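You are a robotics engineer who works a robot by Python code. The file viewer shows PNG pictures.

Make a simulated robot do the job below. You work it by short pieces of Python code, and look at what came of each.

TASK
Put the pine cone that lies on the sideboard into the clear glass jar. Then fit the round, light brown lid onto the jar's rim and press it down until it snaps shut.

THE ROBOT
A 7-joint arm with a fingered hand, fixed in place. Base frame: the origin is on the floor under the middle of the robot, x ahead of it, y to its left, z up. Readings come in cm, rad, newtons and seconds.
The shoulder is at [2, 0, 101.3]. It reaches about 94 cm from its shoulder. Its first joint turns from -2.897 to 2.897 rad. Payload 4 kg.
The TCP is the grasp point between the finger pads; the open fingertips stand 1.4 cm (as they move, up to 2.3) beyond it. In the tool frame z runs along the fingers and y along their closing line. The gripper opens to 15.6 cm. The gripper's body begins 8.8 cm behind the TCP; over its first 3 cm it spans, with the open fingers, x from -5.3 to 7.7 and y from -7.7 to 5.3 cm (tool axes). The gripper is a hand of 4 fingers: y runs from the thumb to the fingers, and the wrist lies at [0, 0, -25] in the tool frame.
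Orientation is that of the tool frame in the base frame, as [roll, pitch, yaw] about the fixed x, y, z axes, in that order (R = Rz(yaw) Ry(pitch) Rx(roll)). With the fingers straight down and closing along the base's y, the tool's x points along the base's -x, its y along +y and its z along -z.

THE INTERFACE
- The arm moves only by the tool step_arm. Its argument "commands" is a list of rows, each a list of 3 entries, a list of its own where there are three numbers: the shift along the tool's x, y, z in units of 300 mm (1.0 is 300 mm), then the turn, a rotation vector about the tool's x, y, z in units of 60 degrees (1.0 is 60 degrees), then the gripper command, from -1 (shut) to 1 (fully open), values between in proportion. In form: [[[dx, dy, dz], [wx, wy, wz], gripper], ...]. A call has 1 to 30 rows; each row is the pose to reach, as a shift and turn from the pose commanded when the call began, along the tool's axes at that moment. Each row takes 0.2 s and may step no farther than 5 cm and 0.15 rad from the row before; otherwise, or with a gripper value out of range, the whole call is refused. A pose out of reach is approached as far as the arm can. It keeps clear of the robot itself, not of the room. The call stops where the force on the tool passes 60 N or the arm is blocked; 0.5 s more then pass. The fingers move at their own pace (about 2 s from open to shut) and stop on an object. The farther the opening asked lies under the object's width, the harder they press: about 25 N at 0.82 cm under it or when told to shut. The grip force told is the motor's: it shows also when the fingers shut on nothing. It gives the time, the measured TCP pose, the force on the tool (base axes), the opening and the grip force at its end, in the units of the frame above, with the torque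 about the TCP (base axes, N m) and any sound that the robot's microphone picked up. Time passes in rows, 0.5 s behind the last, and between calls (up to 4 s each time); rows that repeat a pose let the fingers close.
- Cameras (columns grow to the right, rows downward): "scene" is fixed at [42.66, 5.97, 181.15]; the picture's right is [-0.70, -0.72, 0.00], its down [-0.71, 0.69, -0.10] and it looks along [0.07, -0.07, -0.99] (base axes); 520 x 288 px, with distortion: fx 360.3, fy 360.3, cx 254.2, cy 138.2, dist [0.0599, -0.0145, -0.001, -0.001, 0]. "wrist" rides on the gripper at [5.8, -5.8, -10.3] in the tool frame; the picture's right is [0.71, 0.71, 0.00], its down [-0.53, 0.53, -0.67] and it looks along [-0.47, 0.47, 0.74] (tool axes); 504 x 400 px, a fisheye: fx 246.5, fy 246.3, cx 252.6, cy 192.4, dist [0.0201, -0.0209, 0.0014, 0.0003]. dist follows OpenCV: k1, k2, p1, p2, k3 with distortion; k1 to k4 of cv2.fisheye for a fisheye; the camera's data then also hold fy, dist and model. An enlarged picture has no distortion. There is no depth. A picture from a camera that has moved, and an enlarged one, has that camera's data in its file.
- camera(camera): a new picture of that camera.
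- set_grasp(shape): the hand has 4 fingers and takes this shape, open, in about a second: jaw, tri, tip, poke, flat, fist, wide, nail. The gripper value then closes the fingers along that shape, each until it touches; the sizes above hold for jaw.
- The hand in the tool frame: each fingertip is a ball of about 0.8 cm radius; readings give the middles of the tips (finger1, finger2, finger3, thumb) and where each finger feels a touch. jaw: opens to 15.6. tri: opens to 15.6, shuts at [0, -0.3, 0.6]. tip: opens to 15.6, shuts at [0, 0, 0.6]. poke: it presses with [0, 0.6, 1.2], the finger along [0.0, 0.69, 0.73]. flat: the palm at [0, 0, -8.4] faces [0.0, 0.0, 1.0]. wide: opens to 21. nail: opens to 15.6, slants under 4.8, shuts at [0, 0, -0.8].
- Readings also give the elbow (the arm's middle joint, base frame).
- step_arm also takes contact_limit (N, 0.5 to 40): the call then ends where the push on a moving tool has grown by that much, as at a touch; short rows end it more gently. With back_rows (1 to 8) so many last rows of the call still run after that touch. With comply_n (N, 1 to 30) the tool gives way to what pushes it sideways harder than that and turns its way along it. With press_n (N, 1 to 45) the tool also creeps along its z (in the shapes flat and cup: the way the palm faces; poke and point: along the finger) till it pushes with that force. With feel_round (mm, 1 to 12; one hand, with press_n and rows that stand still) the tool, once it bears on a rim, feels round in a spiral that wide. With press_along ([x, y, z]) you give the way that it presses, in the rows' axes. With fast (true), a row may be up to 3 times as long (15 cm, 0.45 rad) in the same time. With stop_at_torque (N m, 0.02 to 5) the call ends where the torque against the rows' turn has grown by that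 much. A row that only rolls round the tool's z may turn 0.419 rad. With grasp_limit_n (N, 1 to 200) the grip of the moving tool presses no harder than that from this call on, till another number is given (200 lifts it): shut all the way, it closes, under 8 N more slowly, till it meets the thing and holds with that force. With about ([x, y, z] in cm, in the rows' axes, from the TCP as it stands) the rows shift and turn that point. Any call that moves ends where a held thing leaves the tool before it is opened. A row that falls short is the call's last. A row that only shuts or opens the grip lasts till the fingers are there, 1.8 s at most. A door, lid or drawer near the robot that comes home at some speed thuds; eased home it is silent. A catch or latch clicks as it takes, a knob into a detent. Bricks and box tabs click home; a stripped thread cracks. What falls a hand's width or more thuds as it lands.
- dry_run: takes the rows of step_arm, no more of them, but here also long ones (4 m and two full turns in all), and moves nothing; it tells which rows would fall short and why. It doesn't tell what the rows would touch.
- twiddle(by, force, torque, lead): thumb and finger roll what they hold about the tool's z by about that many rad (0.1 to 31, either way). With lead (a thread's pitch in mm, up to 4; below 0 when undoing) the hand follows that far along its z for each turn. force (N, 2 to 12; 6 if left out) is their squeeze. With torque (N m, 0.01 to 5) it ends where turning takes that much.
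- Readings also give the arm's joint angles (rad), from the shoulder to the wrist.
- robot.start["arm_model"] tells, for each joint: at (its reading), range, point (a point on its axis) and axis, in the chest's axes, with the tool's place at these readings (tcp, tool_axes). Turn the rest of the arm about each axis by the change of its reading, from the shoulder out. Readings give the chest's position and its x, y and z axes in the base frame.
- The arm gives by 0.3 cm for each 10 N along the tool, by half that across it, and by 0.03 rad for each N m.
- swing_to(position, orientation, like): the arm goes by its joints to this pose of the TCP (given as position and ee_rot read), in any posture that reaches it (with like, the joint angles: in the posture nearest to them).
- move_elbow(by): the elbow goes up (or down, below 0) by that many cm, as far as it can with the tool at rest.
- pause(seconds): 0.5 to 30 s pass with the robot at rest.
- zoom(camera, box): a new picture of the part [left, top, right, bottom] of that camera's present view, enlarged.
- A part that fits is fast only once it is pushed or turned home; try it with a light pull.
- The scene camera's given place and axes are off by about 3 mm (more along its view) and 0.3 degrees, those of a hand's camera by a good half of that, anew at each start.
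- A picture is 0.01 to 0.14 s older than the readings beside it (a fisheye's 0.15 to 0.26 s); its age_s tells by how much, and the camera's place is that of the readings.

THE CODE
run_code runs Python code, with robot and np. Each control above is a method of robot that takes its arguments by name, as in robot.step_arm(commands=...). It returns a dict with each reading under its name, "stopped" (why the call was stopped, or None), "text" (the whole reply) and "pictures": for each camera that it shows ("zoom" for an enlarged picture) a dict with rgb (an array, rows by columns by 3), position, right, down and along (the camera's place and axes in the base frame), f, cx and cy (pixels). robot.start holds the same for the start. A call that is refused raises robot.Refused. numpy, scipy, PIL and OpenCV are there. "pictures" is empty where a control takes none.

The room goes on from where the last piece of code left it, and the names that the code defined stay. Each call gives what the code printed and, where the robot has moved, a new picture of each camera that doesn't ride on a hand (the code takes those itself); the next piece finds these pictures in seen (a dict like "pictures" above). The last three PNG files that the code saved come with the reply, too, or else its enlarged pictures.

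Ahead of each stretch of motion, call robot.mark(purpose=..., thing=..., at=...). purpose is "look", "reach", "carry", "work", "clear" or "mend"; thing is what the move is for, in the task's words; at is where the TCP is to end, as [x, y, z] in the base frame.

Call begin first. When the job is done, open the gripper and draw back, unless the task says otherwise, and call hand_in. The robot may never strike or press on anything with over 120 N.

Request:
begin()

```text
The code runs in /workdir/runs/start0.
time_s: 0.0
position: [35.87, 32.32, 114.37]
ee_rot: [3.142, -0.001, 3.14]
force: [0.0, 0.1, 0.3]
torque: [-0.02, 0.02, -0.02]
opening: 15.58
gripper_force: 0.0
shape: jaw
fingertips: [[8.59, 0.03, 0.6], [0.02, 8.61, 0.63], [-8.57, -0.01, 0.62], [-0.01, -8.6, 0.61]]
joint angles: [0.099, 0.457, 1.281, 1.25, 2.698, -1.735, 2.642]
elbow: [17.37, 1.88, 130.05]
chest position: [0.05, -0.01, 101.27]
chest axes: [[1.0, 0.0, 0.0], [0.0, 1.0, 0.0], [0.0, 0.0, 1.0]]
at 0 s; pictures: scene
```

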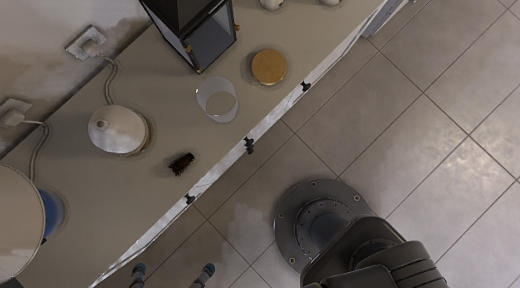

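```python
import numpy as np, cv2
from PIL import Image
print(robot.start.keys())
print(robot.start['arm_model'])
p=robot.start['pictures']['scene']
print({k:v for k,v in p.items() if k!='rgb'})
Image.fromarray(p['rgb']).resize((1560,864),Image.LANCZOS).save('s.png')
z=robot.zoom(camera='scene',box=[150,30,310,190])
print(z['text'])
pz=z['pictures']['zoom']; print({k:v for k,v in pz.items() if k!='rgb'}, pz['rgb'].shape)
Image.fromarray(pz['rgb']).save('z.png')
w=robot.camera(camera='wrist')
pw=w['pictures']['wrist']; print({k:v for k,v in pw.items() if k!='rgb'})
Image.fromarray(pw['rgb']).resize((1008,800),Image.LANCZOS).save('w.png')
```

```text
dict_keys(['stopped', 'text', 'time_s', 'position', 'ee_rot', 'force', 'torque', 'opening', 'gripper_force', 'shape', 'fingertips', 'joint angles', 'elbow', 'chest position', 'chest axes', 'pictures', 'arm_model'])
{'at': [0.09966, 0.45745, 1.2809, 1.24896, 2.6981, -1.73521, 2.6433], 'range': [[-2.86234, 2.86234], [-1.46608, 2.05949], [-2.56563, 2.56563], [0.03491, 2.56563], [-2.86234, 2.86234], [-2.00713, 0.95993], [-3.00197, 3.00197]], 'point': [[2.0, 0.0, -16.47], [2.0, 0.0, 0.0], [6.29, -0.43, 8.77], [17.62, 2.03, 28.75], [24.26, 10.88, 33.98], [35.94, 32.35, 38.04], [35.94, 32.35, 31.04]], 'axis': [[0.0, 0.0, -1.0], [0.0994, 0.995, 0.0], [0.4395, -0.0439, 0.8972], [-0.827, 0.37, 0.4233], [0.4716, 0.8665, 0.164], [0.8783, -0.478, 0.0001], [0.0002, 0.0001, -1.0]], 'slides': [False, False, False, False, False, False, False], 'tcp': [35.95, 32.35, 13.01], 'tool_axes': [[-1.0, 0.0001, -0.0002], [0.0001, 1.0, 0.0001], [0.0002, 0.0001, -1.0]]}
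{'position': array([ 42.66,   5.97, 181.15]), 'right': array([-0.6967, -0.7174,  0.    ]), 'down': array([-0.7136,  0.6931, -0.1023]), 'along': array([ 0.0734, -0.0712, -0.9948]), 'f': 360.3, 'cx': 254.2, 'cy': 138.2, 'fy': 360.3, 'dist': array([ 0.0599, -0.0145, -0.001 , -0.001 ,  0.    ]), 'model': 'radial', 'age_s': 0.035}
1.81 times; it has an f, cx and cy of its own
{'position': array([ 42.66,   5.97, 181.15]), 'right': array([-0.6967, -0.7174,  0.    ]), 'down': array([-0.7136,  0.6931, -0.1023]), 'along': array([ 0.0734, -0.0712, -0.9948]), 'f': 653.7, 'cx': 303.3, 'cy': 194.9, 'age_s': 0.035} (289, 520, 3)
{'position': array([ 30.13,  26.56, 124.53]), 'right': array([-0.707 ,  0.7073, -0.0008]), 'down': array([0.526 , 0.5266, 0.6678]), 'along': array([ 0.4727,  0.4717, -0.7443]), 'f': 246.5, 'cx': 252.6, 'cy': 192.4, 'fy': 246.3, 'dist': array([ 0.0201, -0.0209,  0.0014,  0.0003]), 'model': 'fisheye', 'age_s': 0.252}
at 0 s; pictures: s.png, z.png, w.png
```

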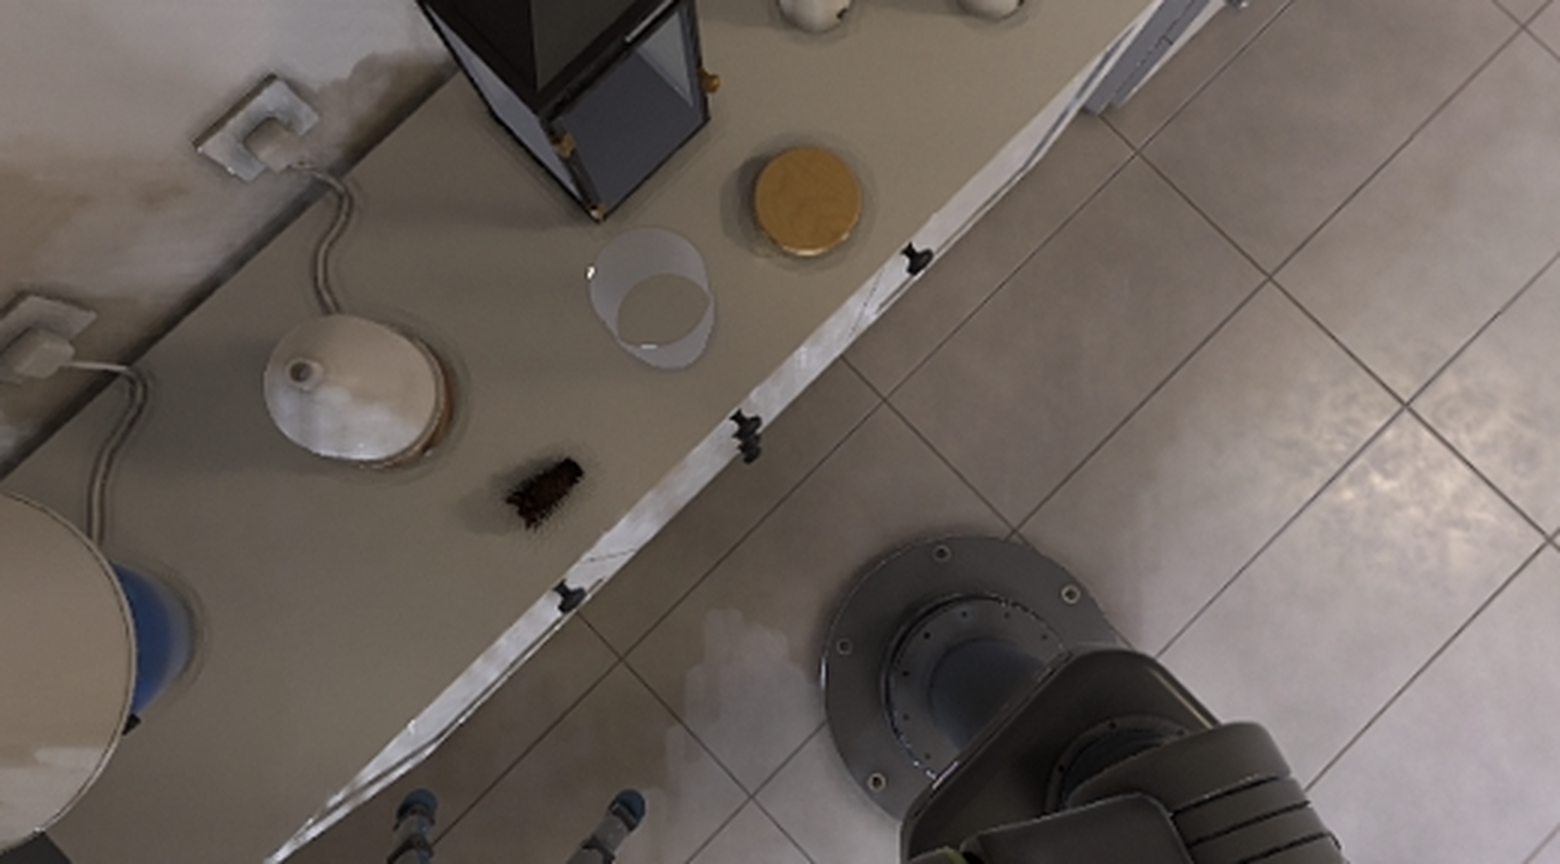

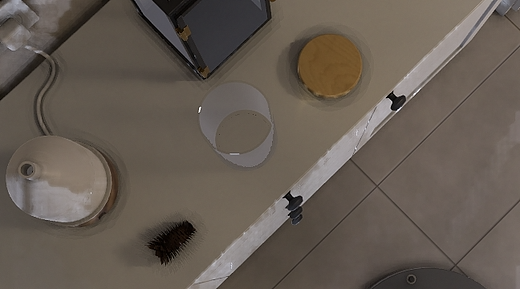

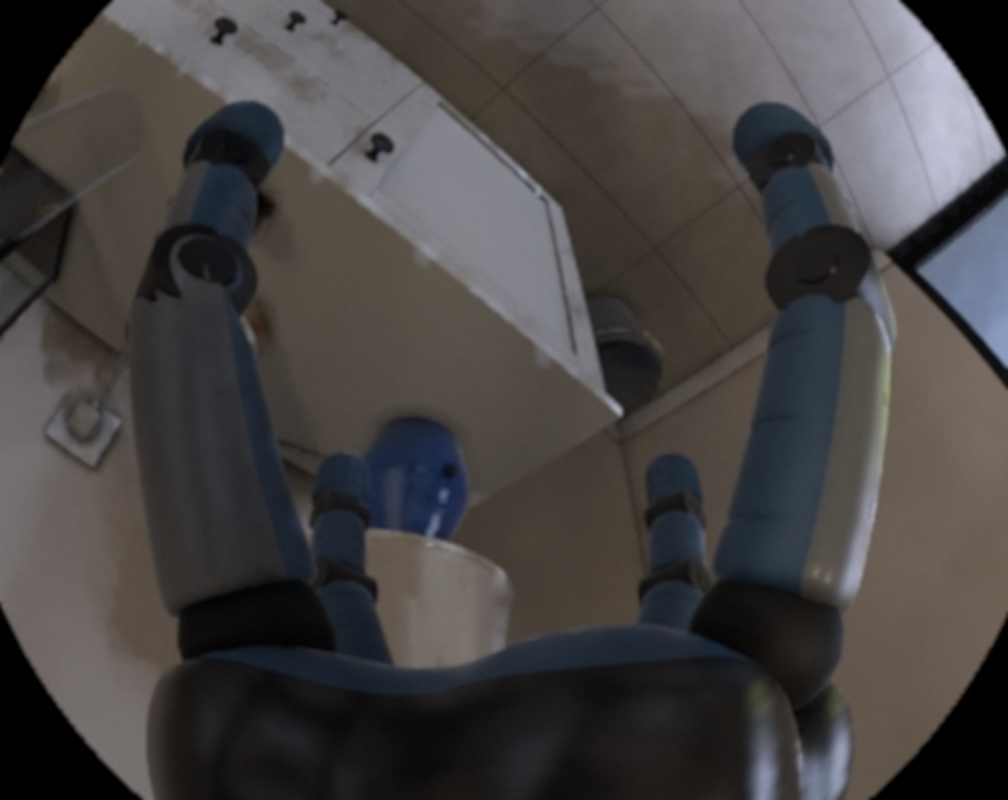

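```python
def zoom(cam,box,name,sc=2):
    z=robot.zoom(camera=cam,box=box); p=z['pictures']['zoom']
    im=Image.fromarray(p['rgb']); im.resize((im.width*sc,im.height*sc),Image.LANCZOS).save(name)
    print(z['text'],p['rgb'].shape,p['f'],p['cx'],p['cy'])
    return p
zj=zoom('scene',[190,71,244,127],'zj.png',3)
zl=zoom('scene',[244,43,294,91],'zl.png',3)
zc=zoom('scene',[157,140,207,188],'zc.png',3)
```

```text
5.18 times; it has an f, cx and cy of its own (289, 520, 3) 1865.1 451.9 346.6
6.07 times; it has an f, cx and cy of its own (289, 520, 3) 2186.2 170.2 574.6
6.04 times; it has an f, cx and cy of its own (289, 520, 3) 2174.9 694.0 -11.1
at 0 s; pictures: zj.png, zl.png, zc.png
```

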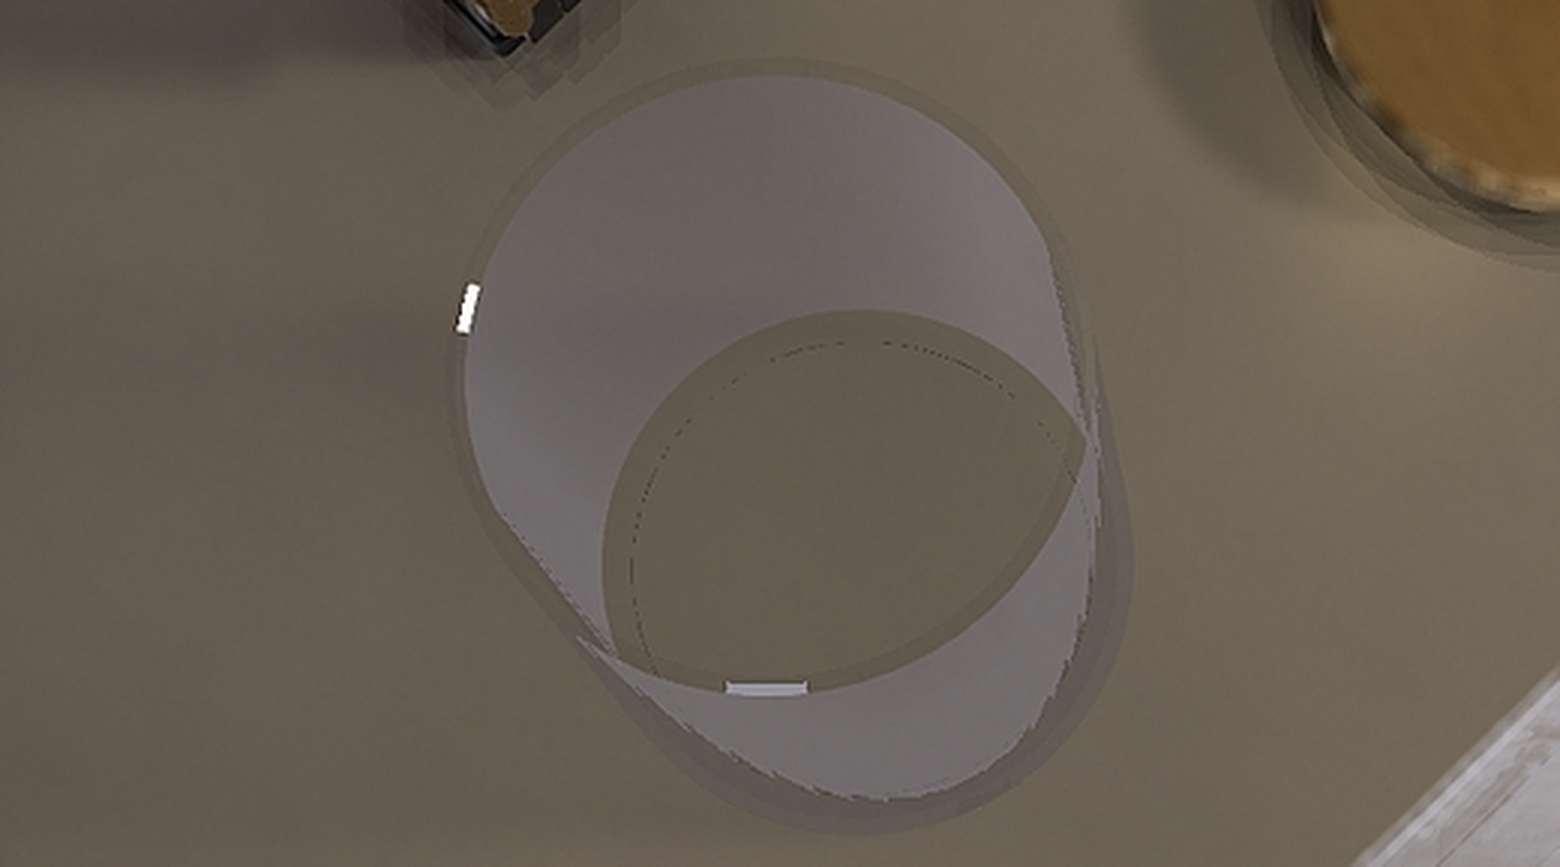

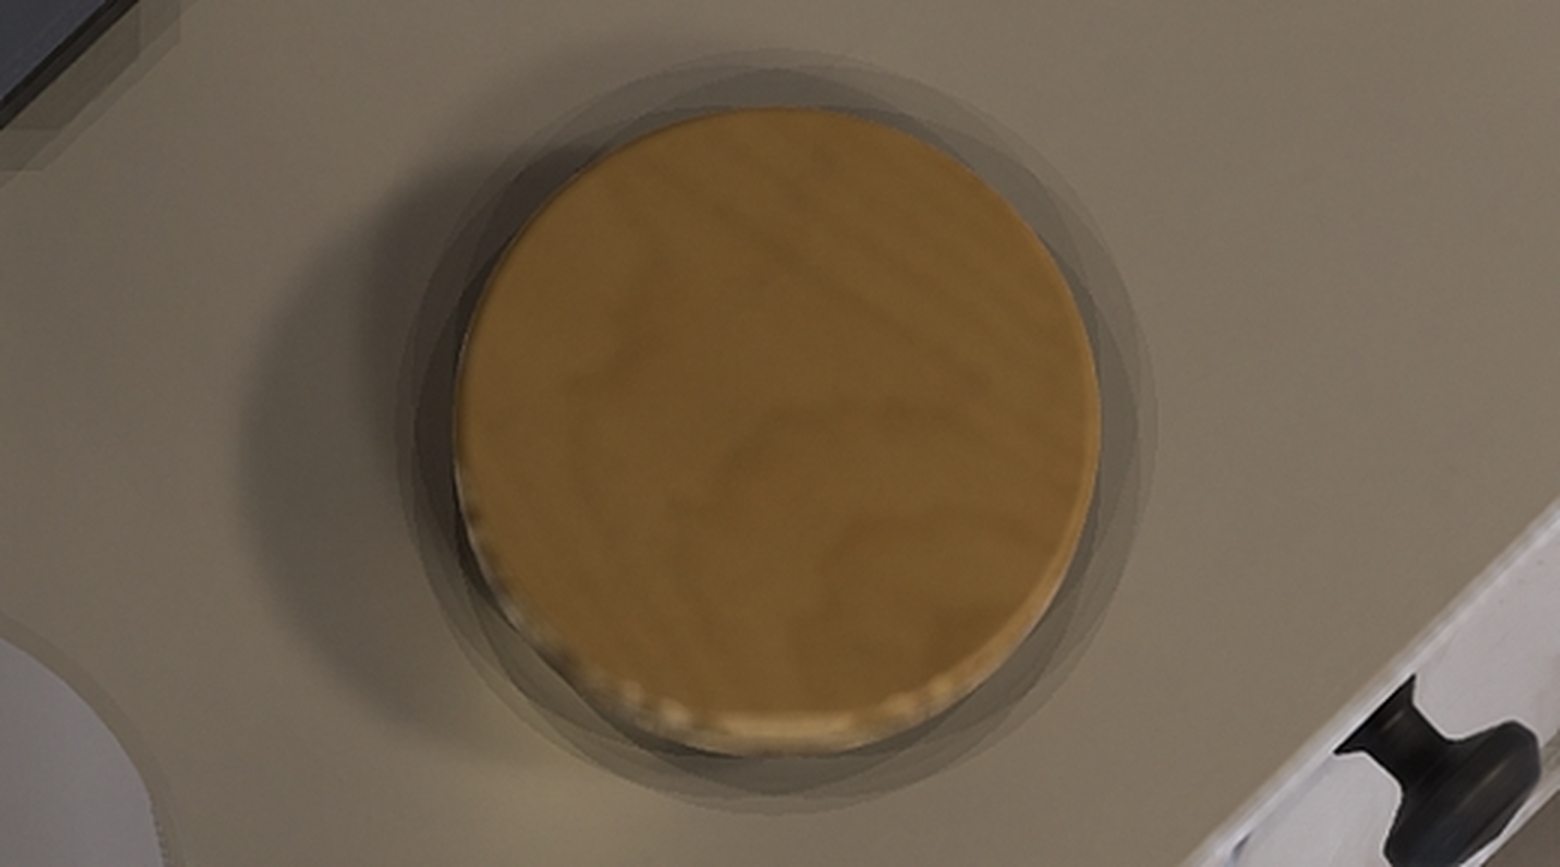

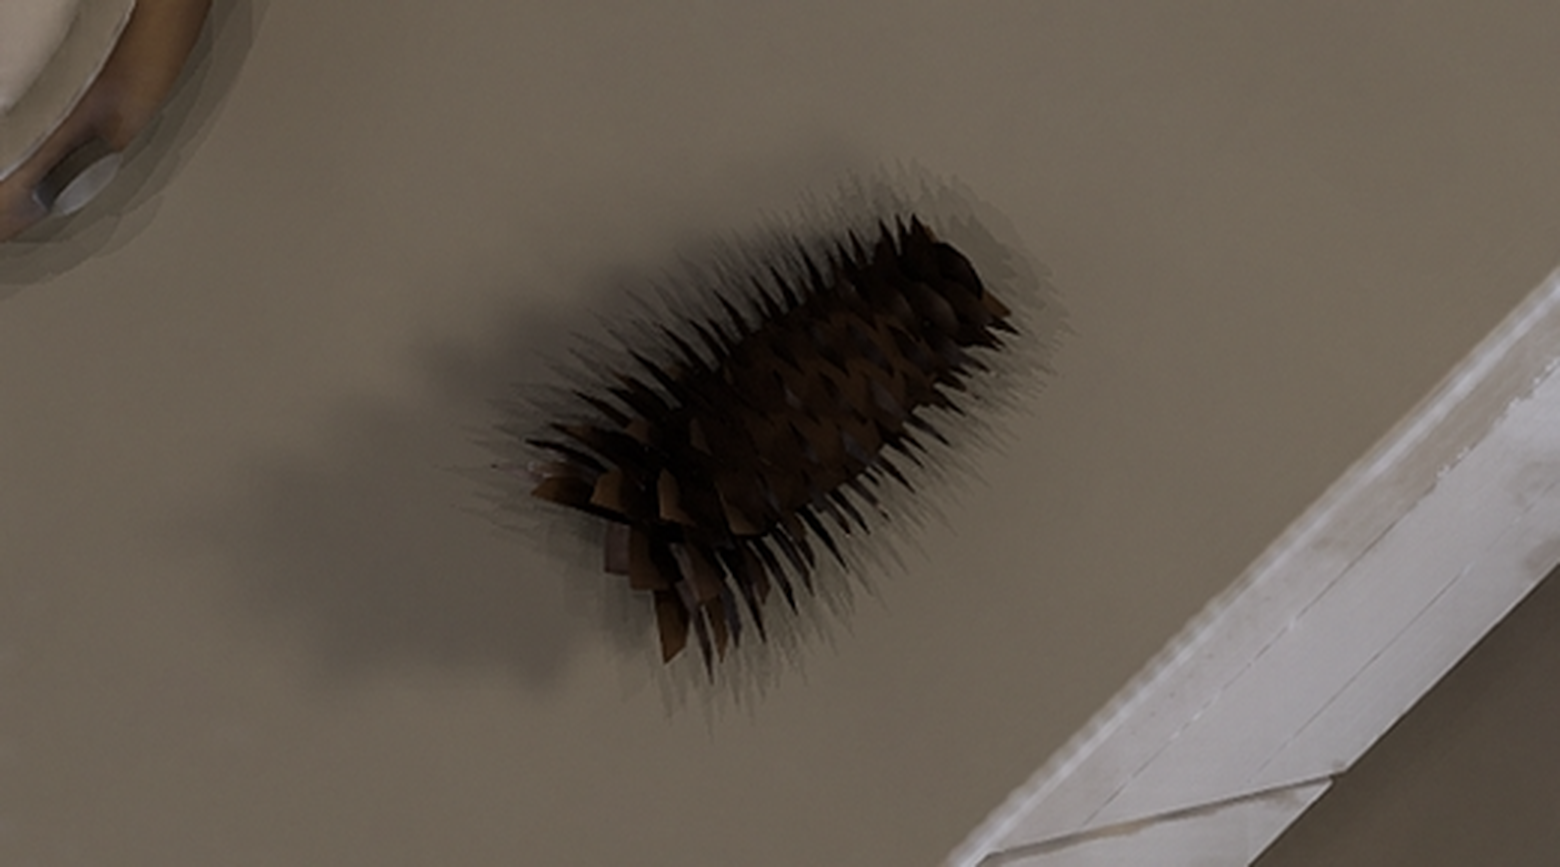

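```python
w1=zoom('wrist',[0,20,110,140],'w1.png',2)
w2=zoom('wrist',[90,0,230,120],'w2.png',2)
s2=zoom('scene',[160,125,270,215],'s2.png',3)
for p in (w1,w2,s2): print({k:v for k,v in p.items() if k!='rgb'})
```

```text
1.08 times; it has an f, cx and cy of its own (504, 504, 3) 265.1 568.4 568.4
2.13 times; it has an f, cx and cy of its own (504, 504, 3) 524.3 553.4 659.1
3.22 times; it has an f, cx and cy of its own (289, 520, 3) 1158.6 385.2 42.3
{'position': array([ 30.13,  26.56, 124.53]), 'right': array([-0.707 ,  0.7073, -0.0008]), 'down': array([0.526 , 0.5266, 0.6678]), 'along': array([ 0.4727,  0.4717, -0.7443]), 'f': 265.1, 'cx': 568.4, 'cy': 568.4, 'age_s': 0.252}
{'position': array([ 30.13,  26.56, 124.53]), 'right': array([-0.707 ,  0.7073, -0.0008]), 'down': array([0.526 , 0.5266, 0.6678]), 'along': array([ 0.4727,  0.4717, -0.7443]), 'f': 524.3, 'cx': 553.4, 'cy': 659.1, 'age_s': 0.252}
{'position': array([ 42.66,   5.97, 181.15]), 'right': array([-0.6967, -0.7174,  0.    ]), 'down': array([-0.7136,  0.6931, -0.1023]), 'along': array([ 0.0734, -0.0712, -0.9948]), 'f': 1158.6, 'cx': 385.2, 'cy': 42.3, 'age_s': 0.035}
at 0 s; pictures: w1.png, w2.png, s2.png
```

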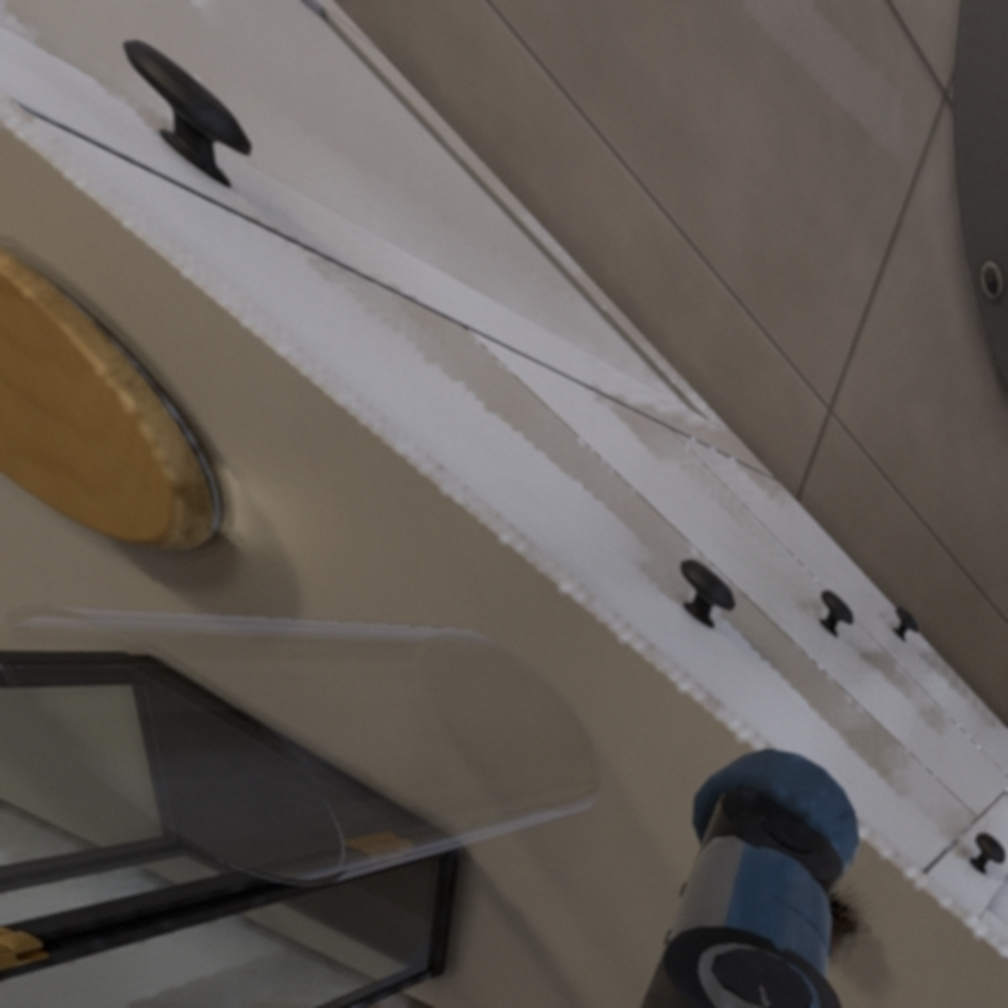

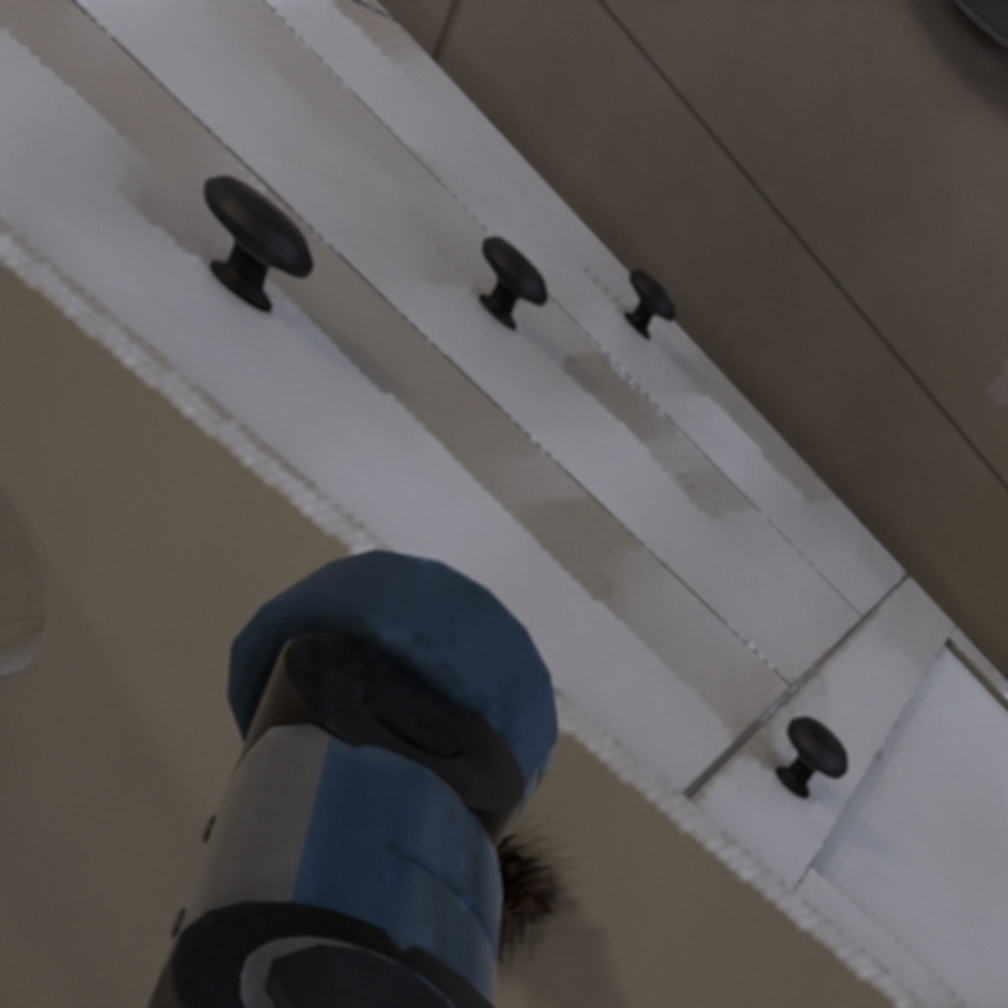

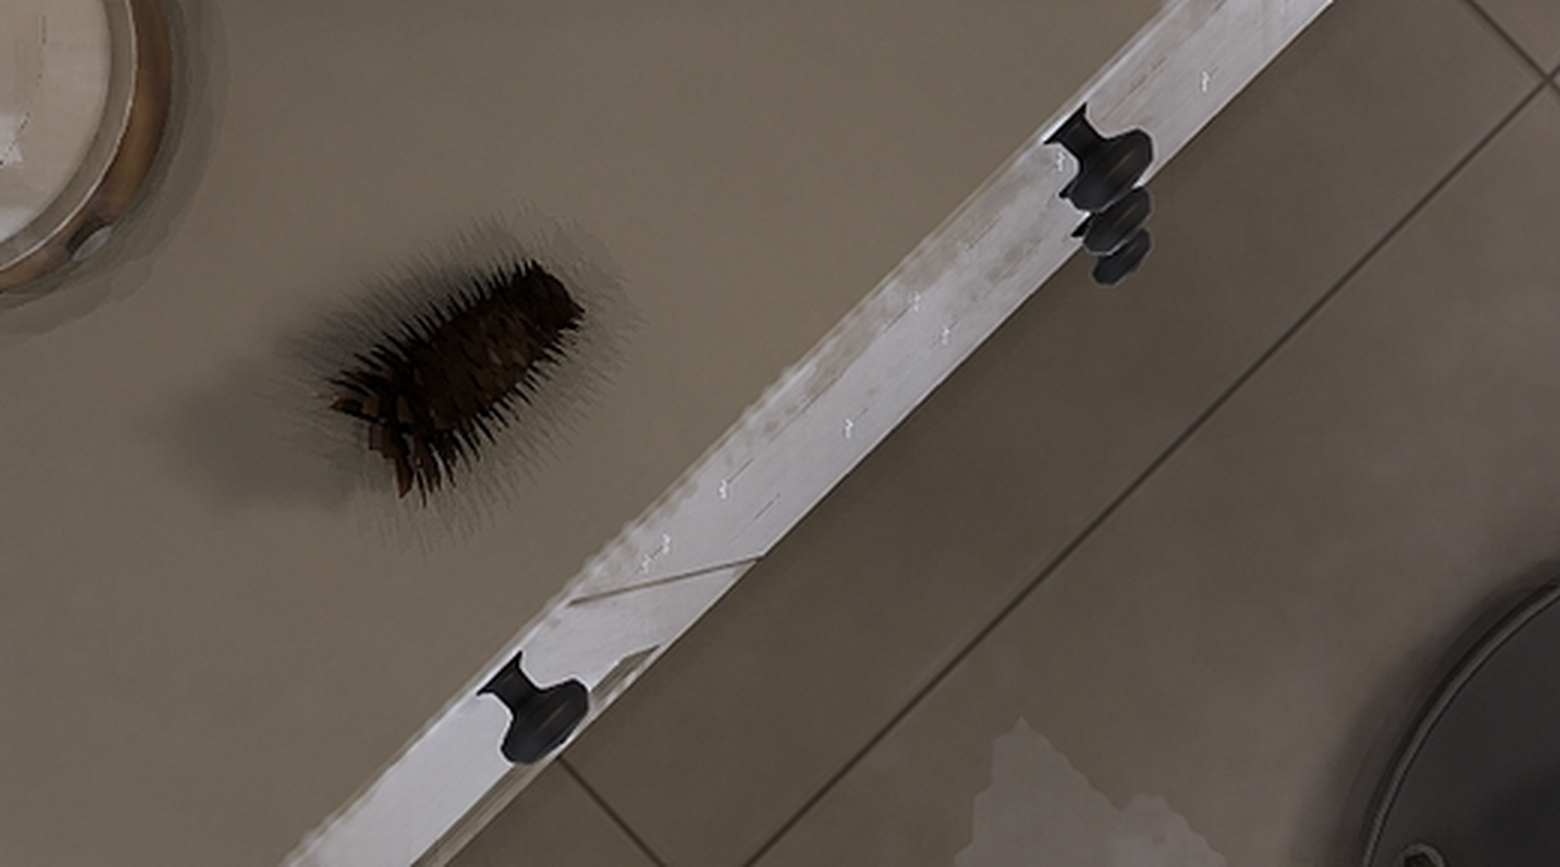

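```python
def ray(p,u,v,sc=1):
    u=(u+0.5)/sc-0.5; v=(v+0.5)/sc-0.5
    if p.get('model')=='fisheye':
        K=np.array([[p['f'],0,p['cx']],[0,p['fy'],p['cy']],[0,0,1]])
        x,y=cv2.fisheye.undistortPoints(np.array([[[u,v]]],float),K,np.array(p['dist']))[0,0]
    elif p.get('model')=='radial':
        K=np.array([[p['f'],0,p['cx']],[0,p['fy'],p['cy']],[0,0,1]])
        x,y=cv2.undistortPoints(np.array([[[u,v]]],float),K,np.array(p['dist']))[0,0]
    else:
        x=(u-p['cx'])/p['f']; y=(v-p['cy'])/p['f']
    d=x*np.array(p['right'])+y*np.array(p['down'])+np.array(p['along'])
    return np.array(p['position']),d/np.linalg.norm(d)
def proj(p,P,sc=1):
    P=np.atleast_2d(P)-np.array(p['position'])
    X=np.stack([P@p['right'],P@p['down'],P@p['along']],1)
    if p.get('model')=='fisheye':
        r=np.hypot(X[:,0],X[:,1]); th=np.arctan2(r,X[:,2]); k=p['dist']
        td=th*(1+k[0]*th**2+k[1]*th**4+k[2]*th**6+k[3]*th**8)
        uv=np.stack([p['f']*td*X[:,0]/r+p['cx'],p['fy']*td*X[:,1]/r+p['cy']],1)
    elif p.get('model')=='radial':
        K=np.array([[p['f'],0,p['cx']],[0,p['fy'],p['cy']],[0,0,1]])
        uv=cv2.projectPoints(X,np.zeros(3),np.zeros(3),K,np.array(p['dist']))[0][:,0]
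    else:
        uv=np.stack([p['f']*X[:,0]/X[:,2]+p['cx'],p['f']*X[:,1]/X[:,2]+p['cy']],1)
    return (uv+0.5)*sc-0.5
def tri(*rs):
    A=np.zeros((3,3));b=np.zeros(3)
    for o,d in rs:
        M=np.eye(3)-np.outer(d,d);A+=M;b+=M@o
    P=np.linalg.solve(A,b)
    return P.round(2),[round(float(np.linalg.norm(np.cross(P-o,d))),2) for o,d in rs]
def onz(r,z):
    o,d=r; return o+d*(z-o[2])/d[2]
print('seam top',tri(ray(w2,690,796,2),ray(s2,570,603,3)))
print('seam bot',tri(ray(w2,908,576,2),ray(s2,763,556,3)))
print('knob1',tri(ray(w2,258,228,2),ray(s2,1113,170,3)))
print('knob door',tri(ray(w2,817,747,2),ray(s2,548,720,3)))
# edge of top
for z in (76,78,80,82,84,86,88,90):
    print(z,[onz(ray(w2,*q,2),z).round(1)[:2] for q in [(0,258),(330,535),(620,775),(870,985)]],[onz(ray(s2,*q,3),z).round(1)[:2] for q in [(1165,0),(800,365),(280,860)]])
```

```text
seam top (array([53.16, 22.31, 72.93]), [0.94, 0.94])
seam bot (array([54.13, 23.  ,  0.39]), [0.12, 0.12])
knob1 (array([51.11, -0.45, 64.43]), [0.2, 0.2])
knob door (array([51.22, 25.99, 63.4 ]), [0.06, 0.06])
76 [array([53.6, -1.1]), array([53.7,  9.1]), array([53.7, 20.8]), array([53.7, 33.9])] [array([53.1, -4.5]), array([52.8, 11.2]), array([52.9, 32.4])]
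78 [array([52.7,  0.1]), array([52.7,  9.9]), array([52.7, 21. ]), array([52.8, 33.6])] [array([52.9, -4.3]), array([52.6, 11.1]), array([52.7, 31.9])]
80 [array([51.7,  1.2]), array([51.8, 10.6]), array([51.7, 21.2]), array([51.8, 33.3])] [array([52.7, -4.1]), array([52.4, 11. ]), array([52.5, 31.4])]
82 [array([50.7,  2.3]), array([50.8, 11.3]), array([50.7, 21.5]), array([50.8, 33. ])] [array([52.5, -3.9]), array([52.2, 10.9]), array([52.3, 30.9])]
84 [array([49.8,  3.5]), array([49.8, 12. ]), array([49.8, 21.7]), array([49.8, 32.7])] [array([52.3, -3.7]), array([52. , 10.8]), array([52.1, 30.4])]
86 [array([48.8,  4.6]), array([48.8, 12.7]), array([48.8, 22. ]), array([48.9, 32.4])] [array([52.1, -3.5]), array([51.8, 10.7]), array([51.9, 29.9])]
88 [array([47.8,  5.8]), array([47.9, 13.4]), array([47.8, 22.2]), array([47.9, 32.1])] [array([51.9, -3.3]), array([51.6, 10.6]), array([51.7, 29.4])]
90 [array([46.9,  6.9]), array([46.9, 14.2]), array([46.9, 22.4]), array([46.9, 31.8])] [array([51.7, -3.1]), array([51.4, 10.5]), array([51.5, 28.9])]
at 0 s; pictures: none, as the robot has not moved
```

```python
def enh(p,name,sc=2,lo=1,hi=99):
    a=p['rgb'].astype(float); l,h=np.percentile(a,[lo,hi]); a=np.clip((a-l)/(h-l),0,1)*255
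    im=Image.fromarray(a.astype(np.uint8)); im.resize((im.width*sc,im.height*sc),Image.LANCZOS).save(name)
w3=zoom('wrist',[0,40,75,125],'w3.png',2); enh(w3,'w3.png',2)
enh(zj,'zj.png',3,2,97)
w4=zoom('wrist',[0,10,60,70],'w4.png',2)
```

```text
1.13 times; it has an f, cx and cy of its own (504, 504, 3) 279.6 599.5 599.5
1.43 times; it has an f, cx and cy of its own (504, 504, 3) 351.3 753.0 753.0
at 0 s; pictures: w3.png, zj.png, w4.png
```

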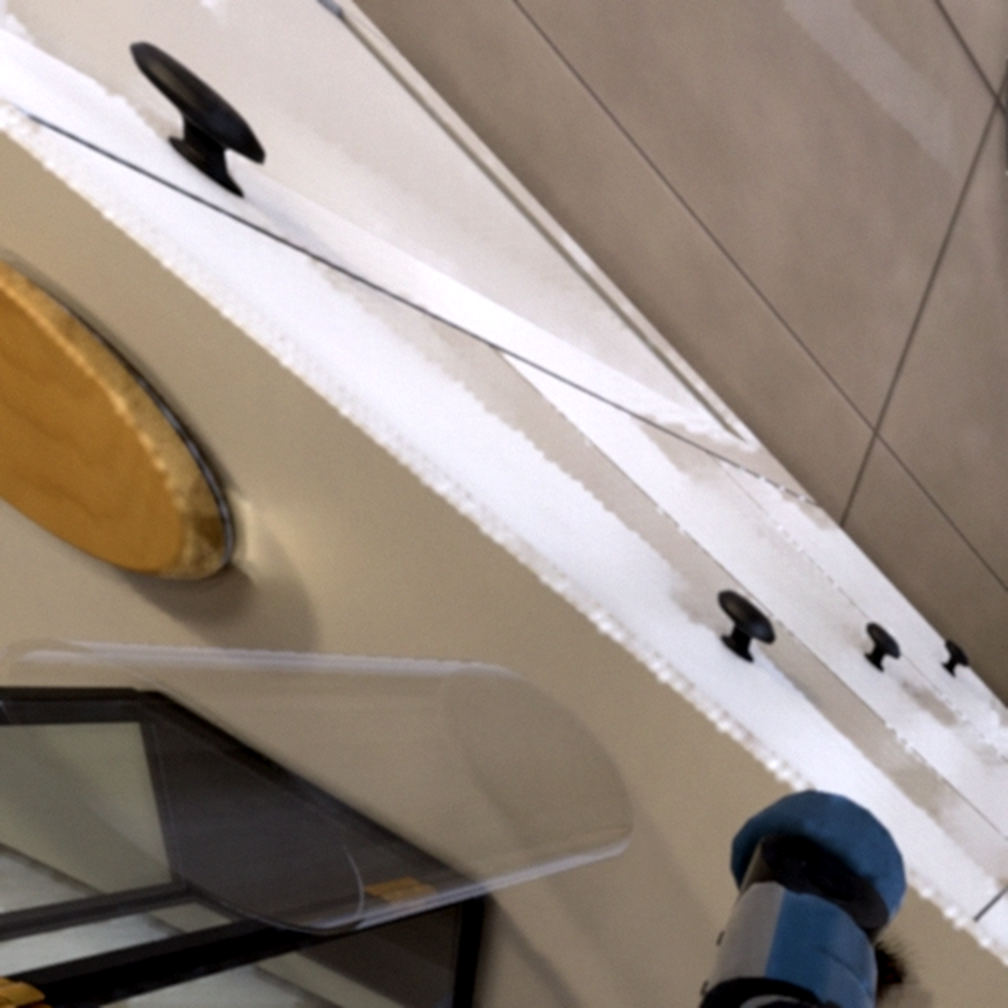

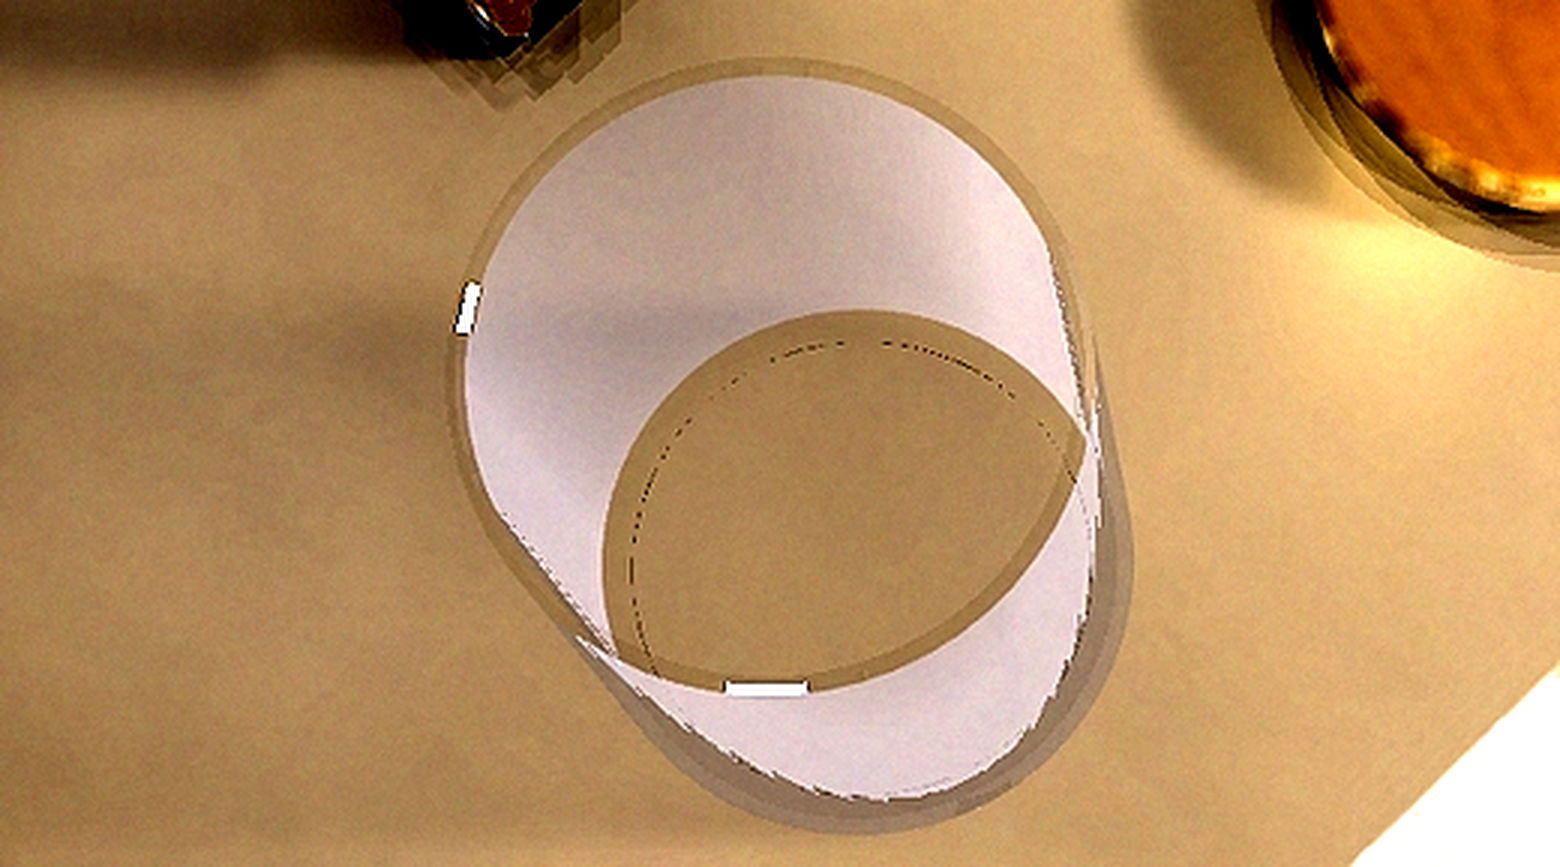

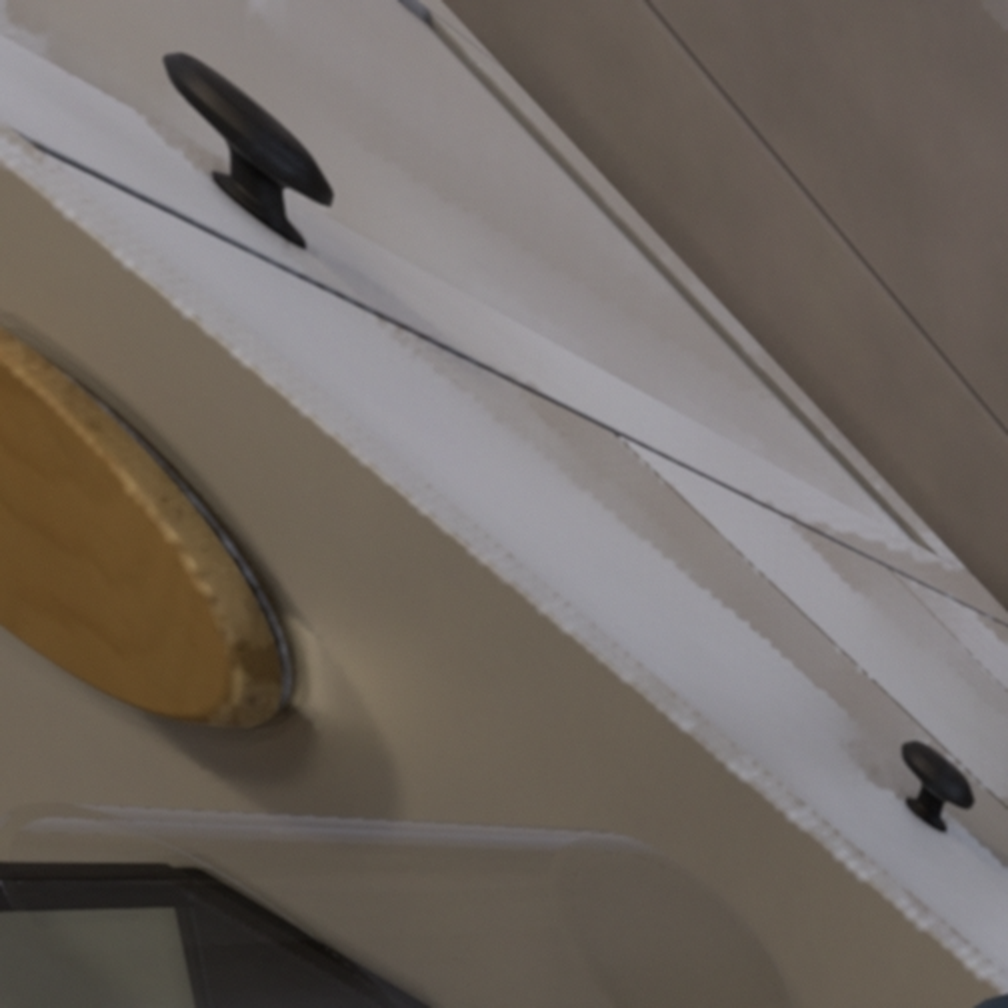

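```python
from scipy.optimize import least_squares
def fitc(obs,x0,fixz=None):
    rs=[ray(p,u,v,sc) for p,sc,pts in obs for u,v in pts]
    def f(x):
        z=x[2] if fixz is None else fixz
        return [np.hypot(*(onz(r,z)[:2]-x[:2]))-x[3] for r in rs]+([0 if fixz is None else x[2]-fixz])
    s=least_squares(f,x0); return s.x.round(2),np.round(s.fun,2)
rim_out=[(447,385),(775,57),(458,305),(770,697),(600,105),(505,200),(950,108),(1040,210),(900,667),(1000,602),(1060,520),(660,677),(465,485)]
rim_in=[(465,385),(775,75),(480,295),(770,680),(600,125),(950,128),(1030,222),(900,650),(1000,578),(490,495)]
base_out=[(865,835),(1134,565),(865,310),(602,570),(1085,718),(700,778),(680,385),(1000,348),(980,808)]
w_rim=[(362,895),(352,865),(340,845),(355,920),(320,931),(280,921),(240,900),(50,640),(10,652),(150,662)]
w_base=[(632,825),(620,775),(580,718),(520,675),(445,705),(460,760),(500,810)]
print('rim',fitc([(zj,3,rim_out),(w3,2,w_rim)],[62,0,95,5]))
print('base',fitc([(zj,3,base_out),(w3,2,w_base[:4])],[62,0,78,5]))
for z in (93,94,95,96,97): print(fitc([(zj,3,rim_out)],[62,0,95,5],z)[0],fitc([(zj,3,rim_in)],[62,0,95,5],z)[0])
for z in (76,77,78,79): print(fitc([(zj,3,base_out)],[62,0,78,5],z)[0])
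lid_top=[(455,420),(780,106),(1100,420),(560,190),(1000,190),(780,730),(640,697),(950,685),(1055,575),(490,560)]
w_lid=[(0,360),(100,445),(170,530),(215,610),(238,680),(215,720),(130,703),(50,660),(0,628)]
print('lid',fitc([(zl,3,lid_top),(w4,2,w_lid)],[62,-15,80,5]))
w_lidb=[(100,397),(200,500),(270,600),(293,680),(0,322)]
lid_b=[(780,756),(660,733),(900,730)]
print('lidb',fitc([(zl,3,lid_b+[(455,440),(1098,450)]),(w4,2,w_lidb)],[62,-15,80,5]))
```

```text
rim (array([62.64, -1.06, 95.62,  4.98]), array([ 0.3 ,  0.06,  0.26,  0.12,  0.21,  0.22, -0.07, -0.27, -0.02,
       -0.06, -0.13,  0.16,  0.29, -0.2 , -0.31, -0.37, -0.1 , -0.01,
       -0.16, -0.55,  0.07, -0.01,  0.57,  0.  ]))
base (array([62.7 , -0.97, 79.15,  4.92]), array([ 0.01, -0.05,  0.  ,  0.05, -0.09,  0.04,  0.08, -0.1 , -0.04,
       -0.16, -0.06,  0.16,  0.17,  0.  ]))
[63.4  -1.07 93.    5.19] [63.39 -1.08 93.    4.92]
[63.17 -0.99 94.    5.13] [63.16 -1.   94.    4.86]
[62.93 -0.91 95.    5.08] [62.92 -0.92 95.    4.81]
[62.7  -0.83 96.    5.02] [62.69 -0.84 96.    4.75]
[62.46 -0.75 97.    4.96] [62.45 -0.76 97.    4.69]
[63.38 -1.12 76.    5.06]
[63.18 -1.05 77.    5.01]
[62.99 -0.98 78.    4.97]
[62.79 -0.92 79.    4.92]
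lid (array([ 61.75, -18.55,  81.32,   4.97]), array([ 0.21,  0.07, -0.07,  0.13,  0.01,  0.01,  0.04, -0.02, -0.1 ,
        0.19,  0.  ,  0.18,  0.06, -0.16, -0.12, -0.15, -0.27, -0.14,
        0.11,  0.  ]))
lidb (array([ 61.85, -18.76,  79.43,   5.13]), array([-0.01,  0.03, -0.11,  0.14, -0.17,  0.11,  0.05,  0.02, -0.22,
        0.16,  0.  ]))
at 0 s; pictures: none, as the robot has not moved
```

```python
s3=zoom('scene',[120,0,260,85],'s3.png',3)
s4=zoom('scene',[70,85,230,190],'s4.png',3)
S=robot.start['pictures']['scene']
for n,q in dict(lan_a=(598,221),lan_b=(710,120),lan_c=(492,120)).items(): print(n,onz(ray(S,*q,3),78.3).round(1))
for n,q in dict(c_tip=(965,270),c_base=(610,550),c_mid=(785,410),l=(690,320),r=(880,505),l2=(530,442),r2=(712,680)).items(): print(n,onz(ray(zc,*q,3),80.2).round(2))
```

```text
3.43 times; it has an f, cx and cy of its own (289, 520, 3) 1234.8 477.5 469.0
2.76 times; it has an f, cx and cy of its own (289, 520, 3) 993.0 543.1 146.2
lan_a [75.1 -3.1 78.3]
lan_b [ 74.8 -17.9  78.3]
lan_c [89.5 -2.6 78.3]
c_tip [58.79 14.44 80.2 ]
c_base [59.45 21.32 80.2 ]
c_mid [59.15 17.91 80.2 ]
l [61.19 18.02 80.2 ]
r [57.06 17.86 80.2 ]
l2 [61.53 21.07 80.2 ]
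r2 [56.9  21.55 80.2 ]
at 0 s; pictures: s3.png, s4.png
```

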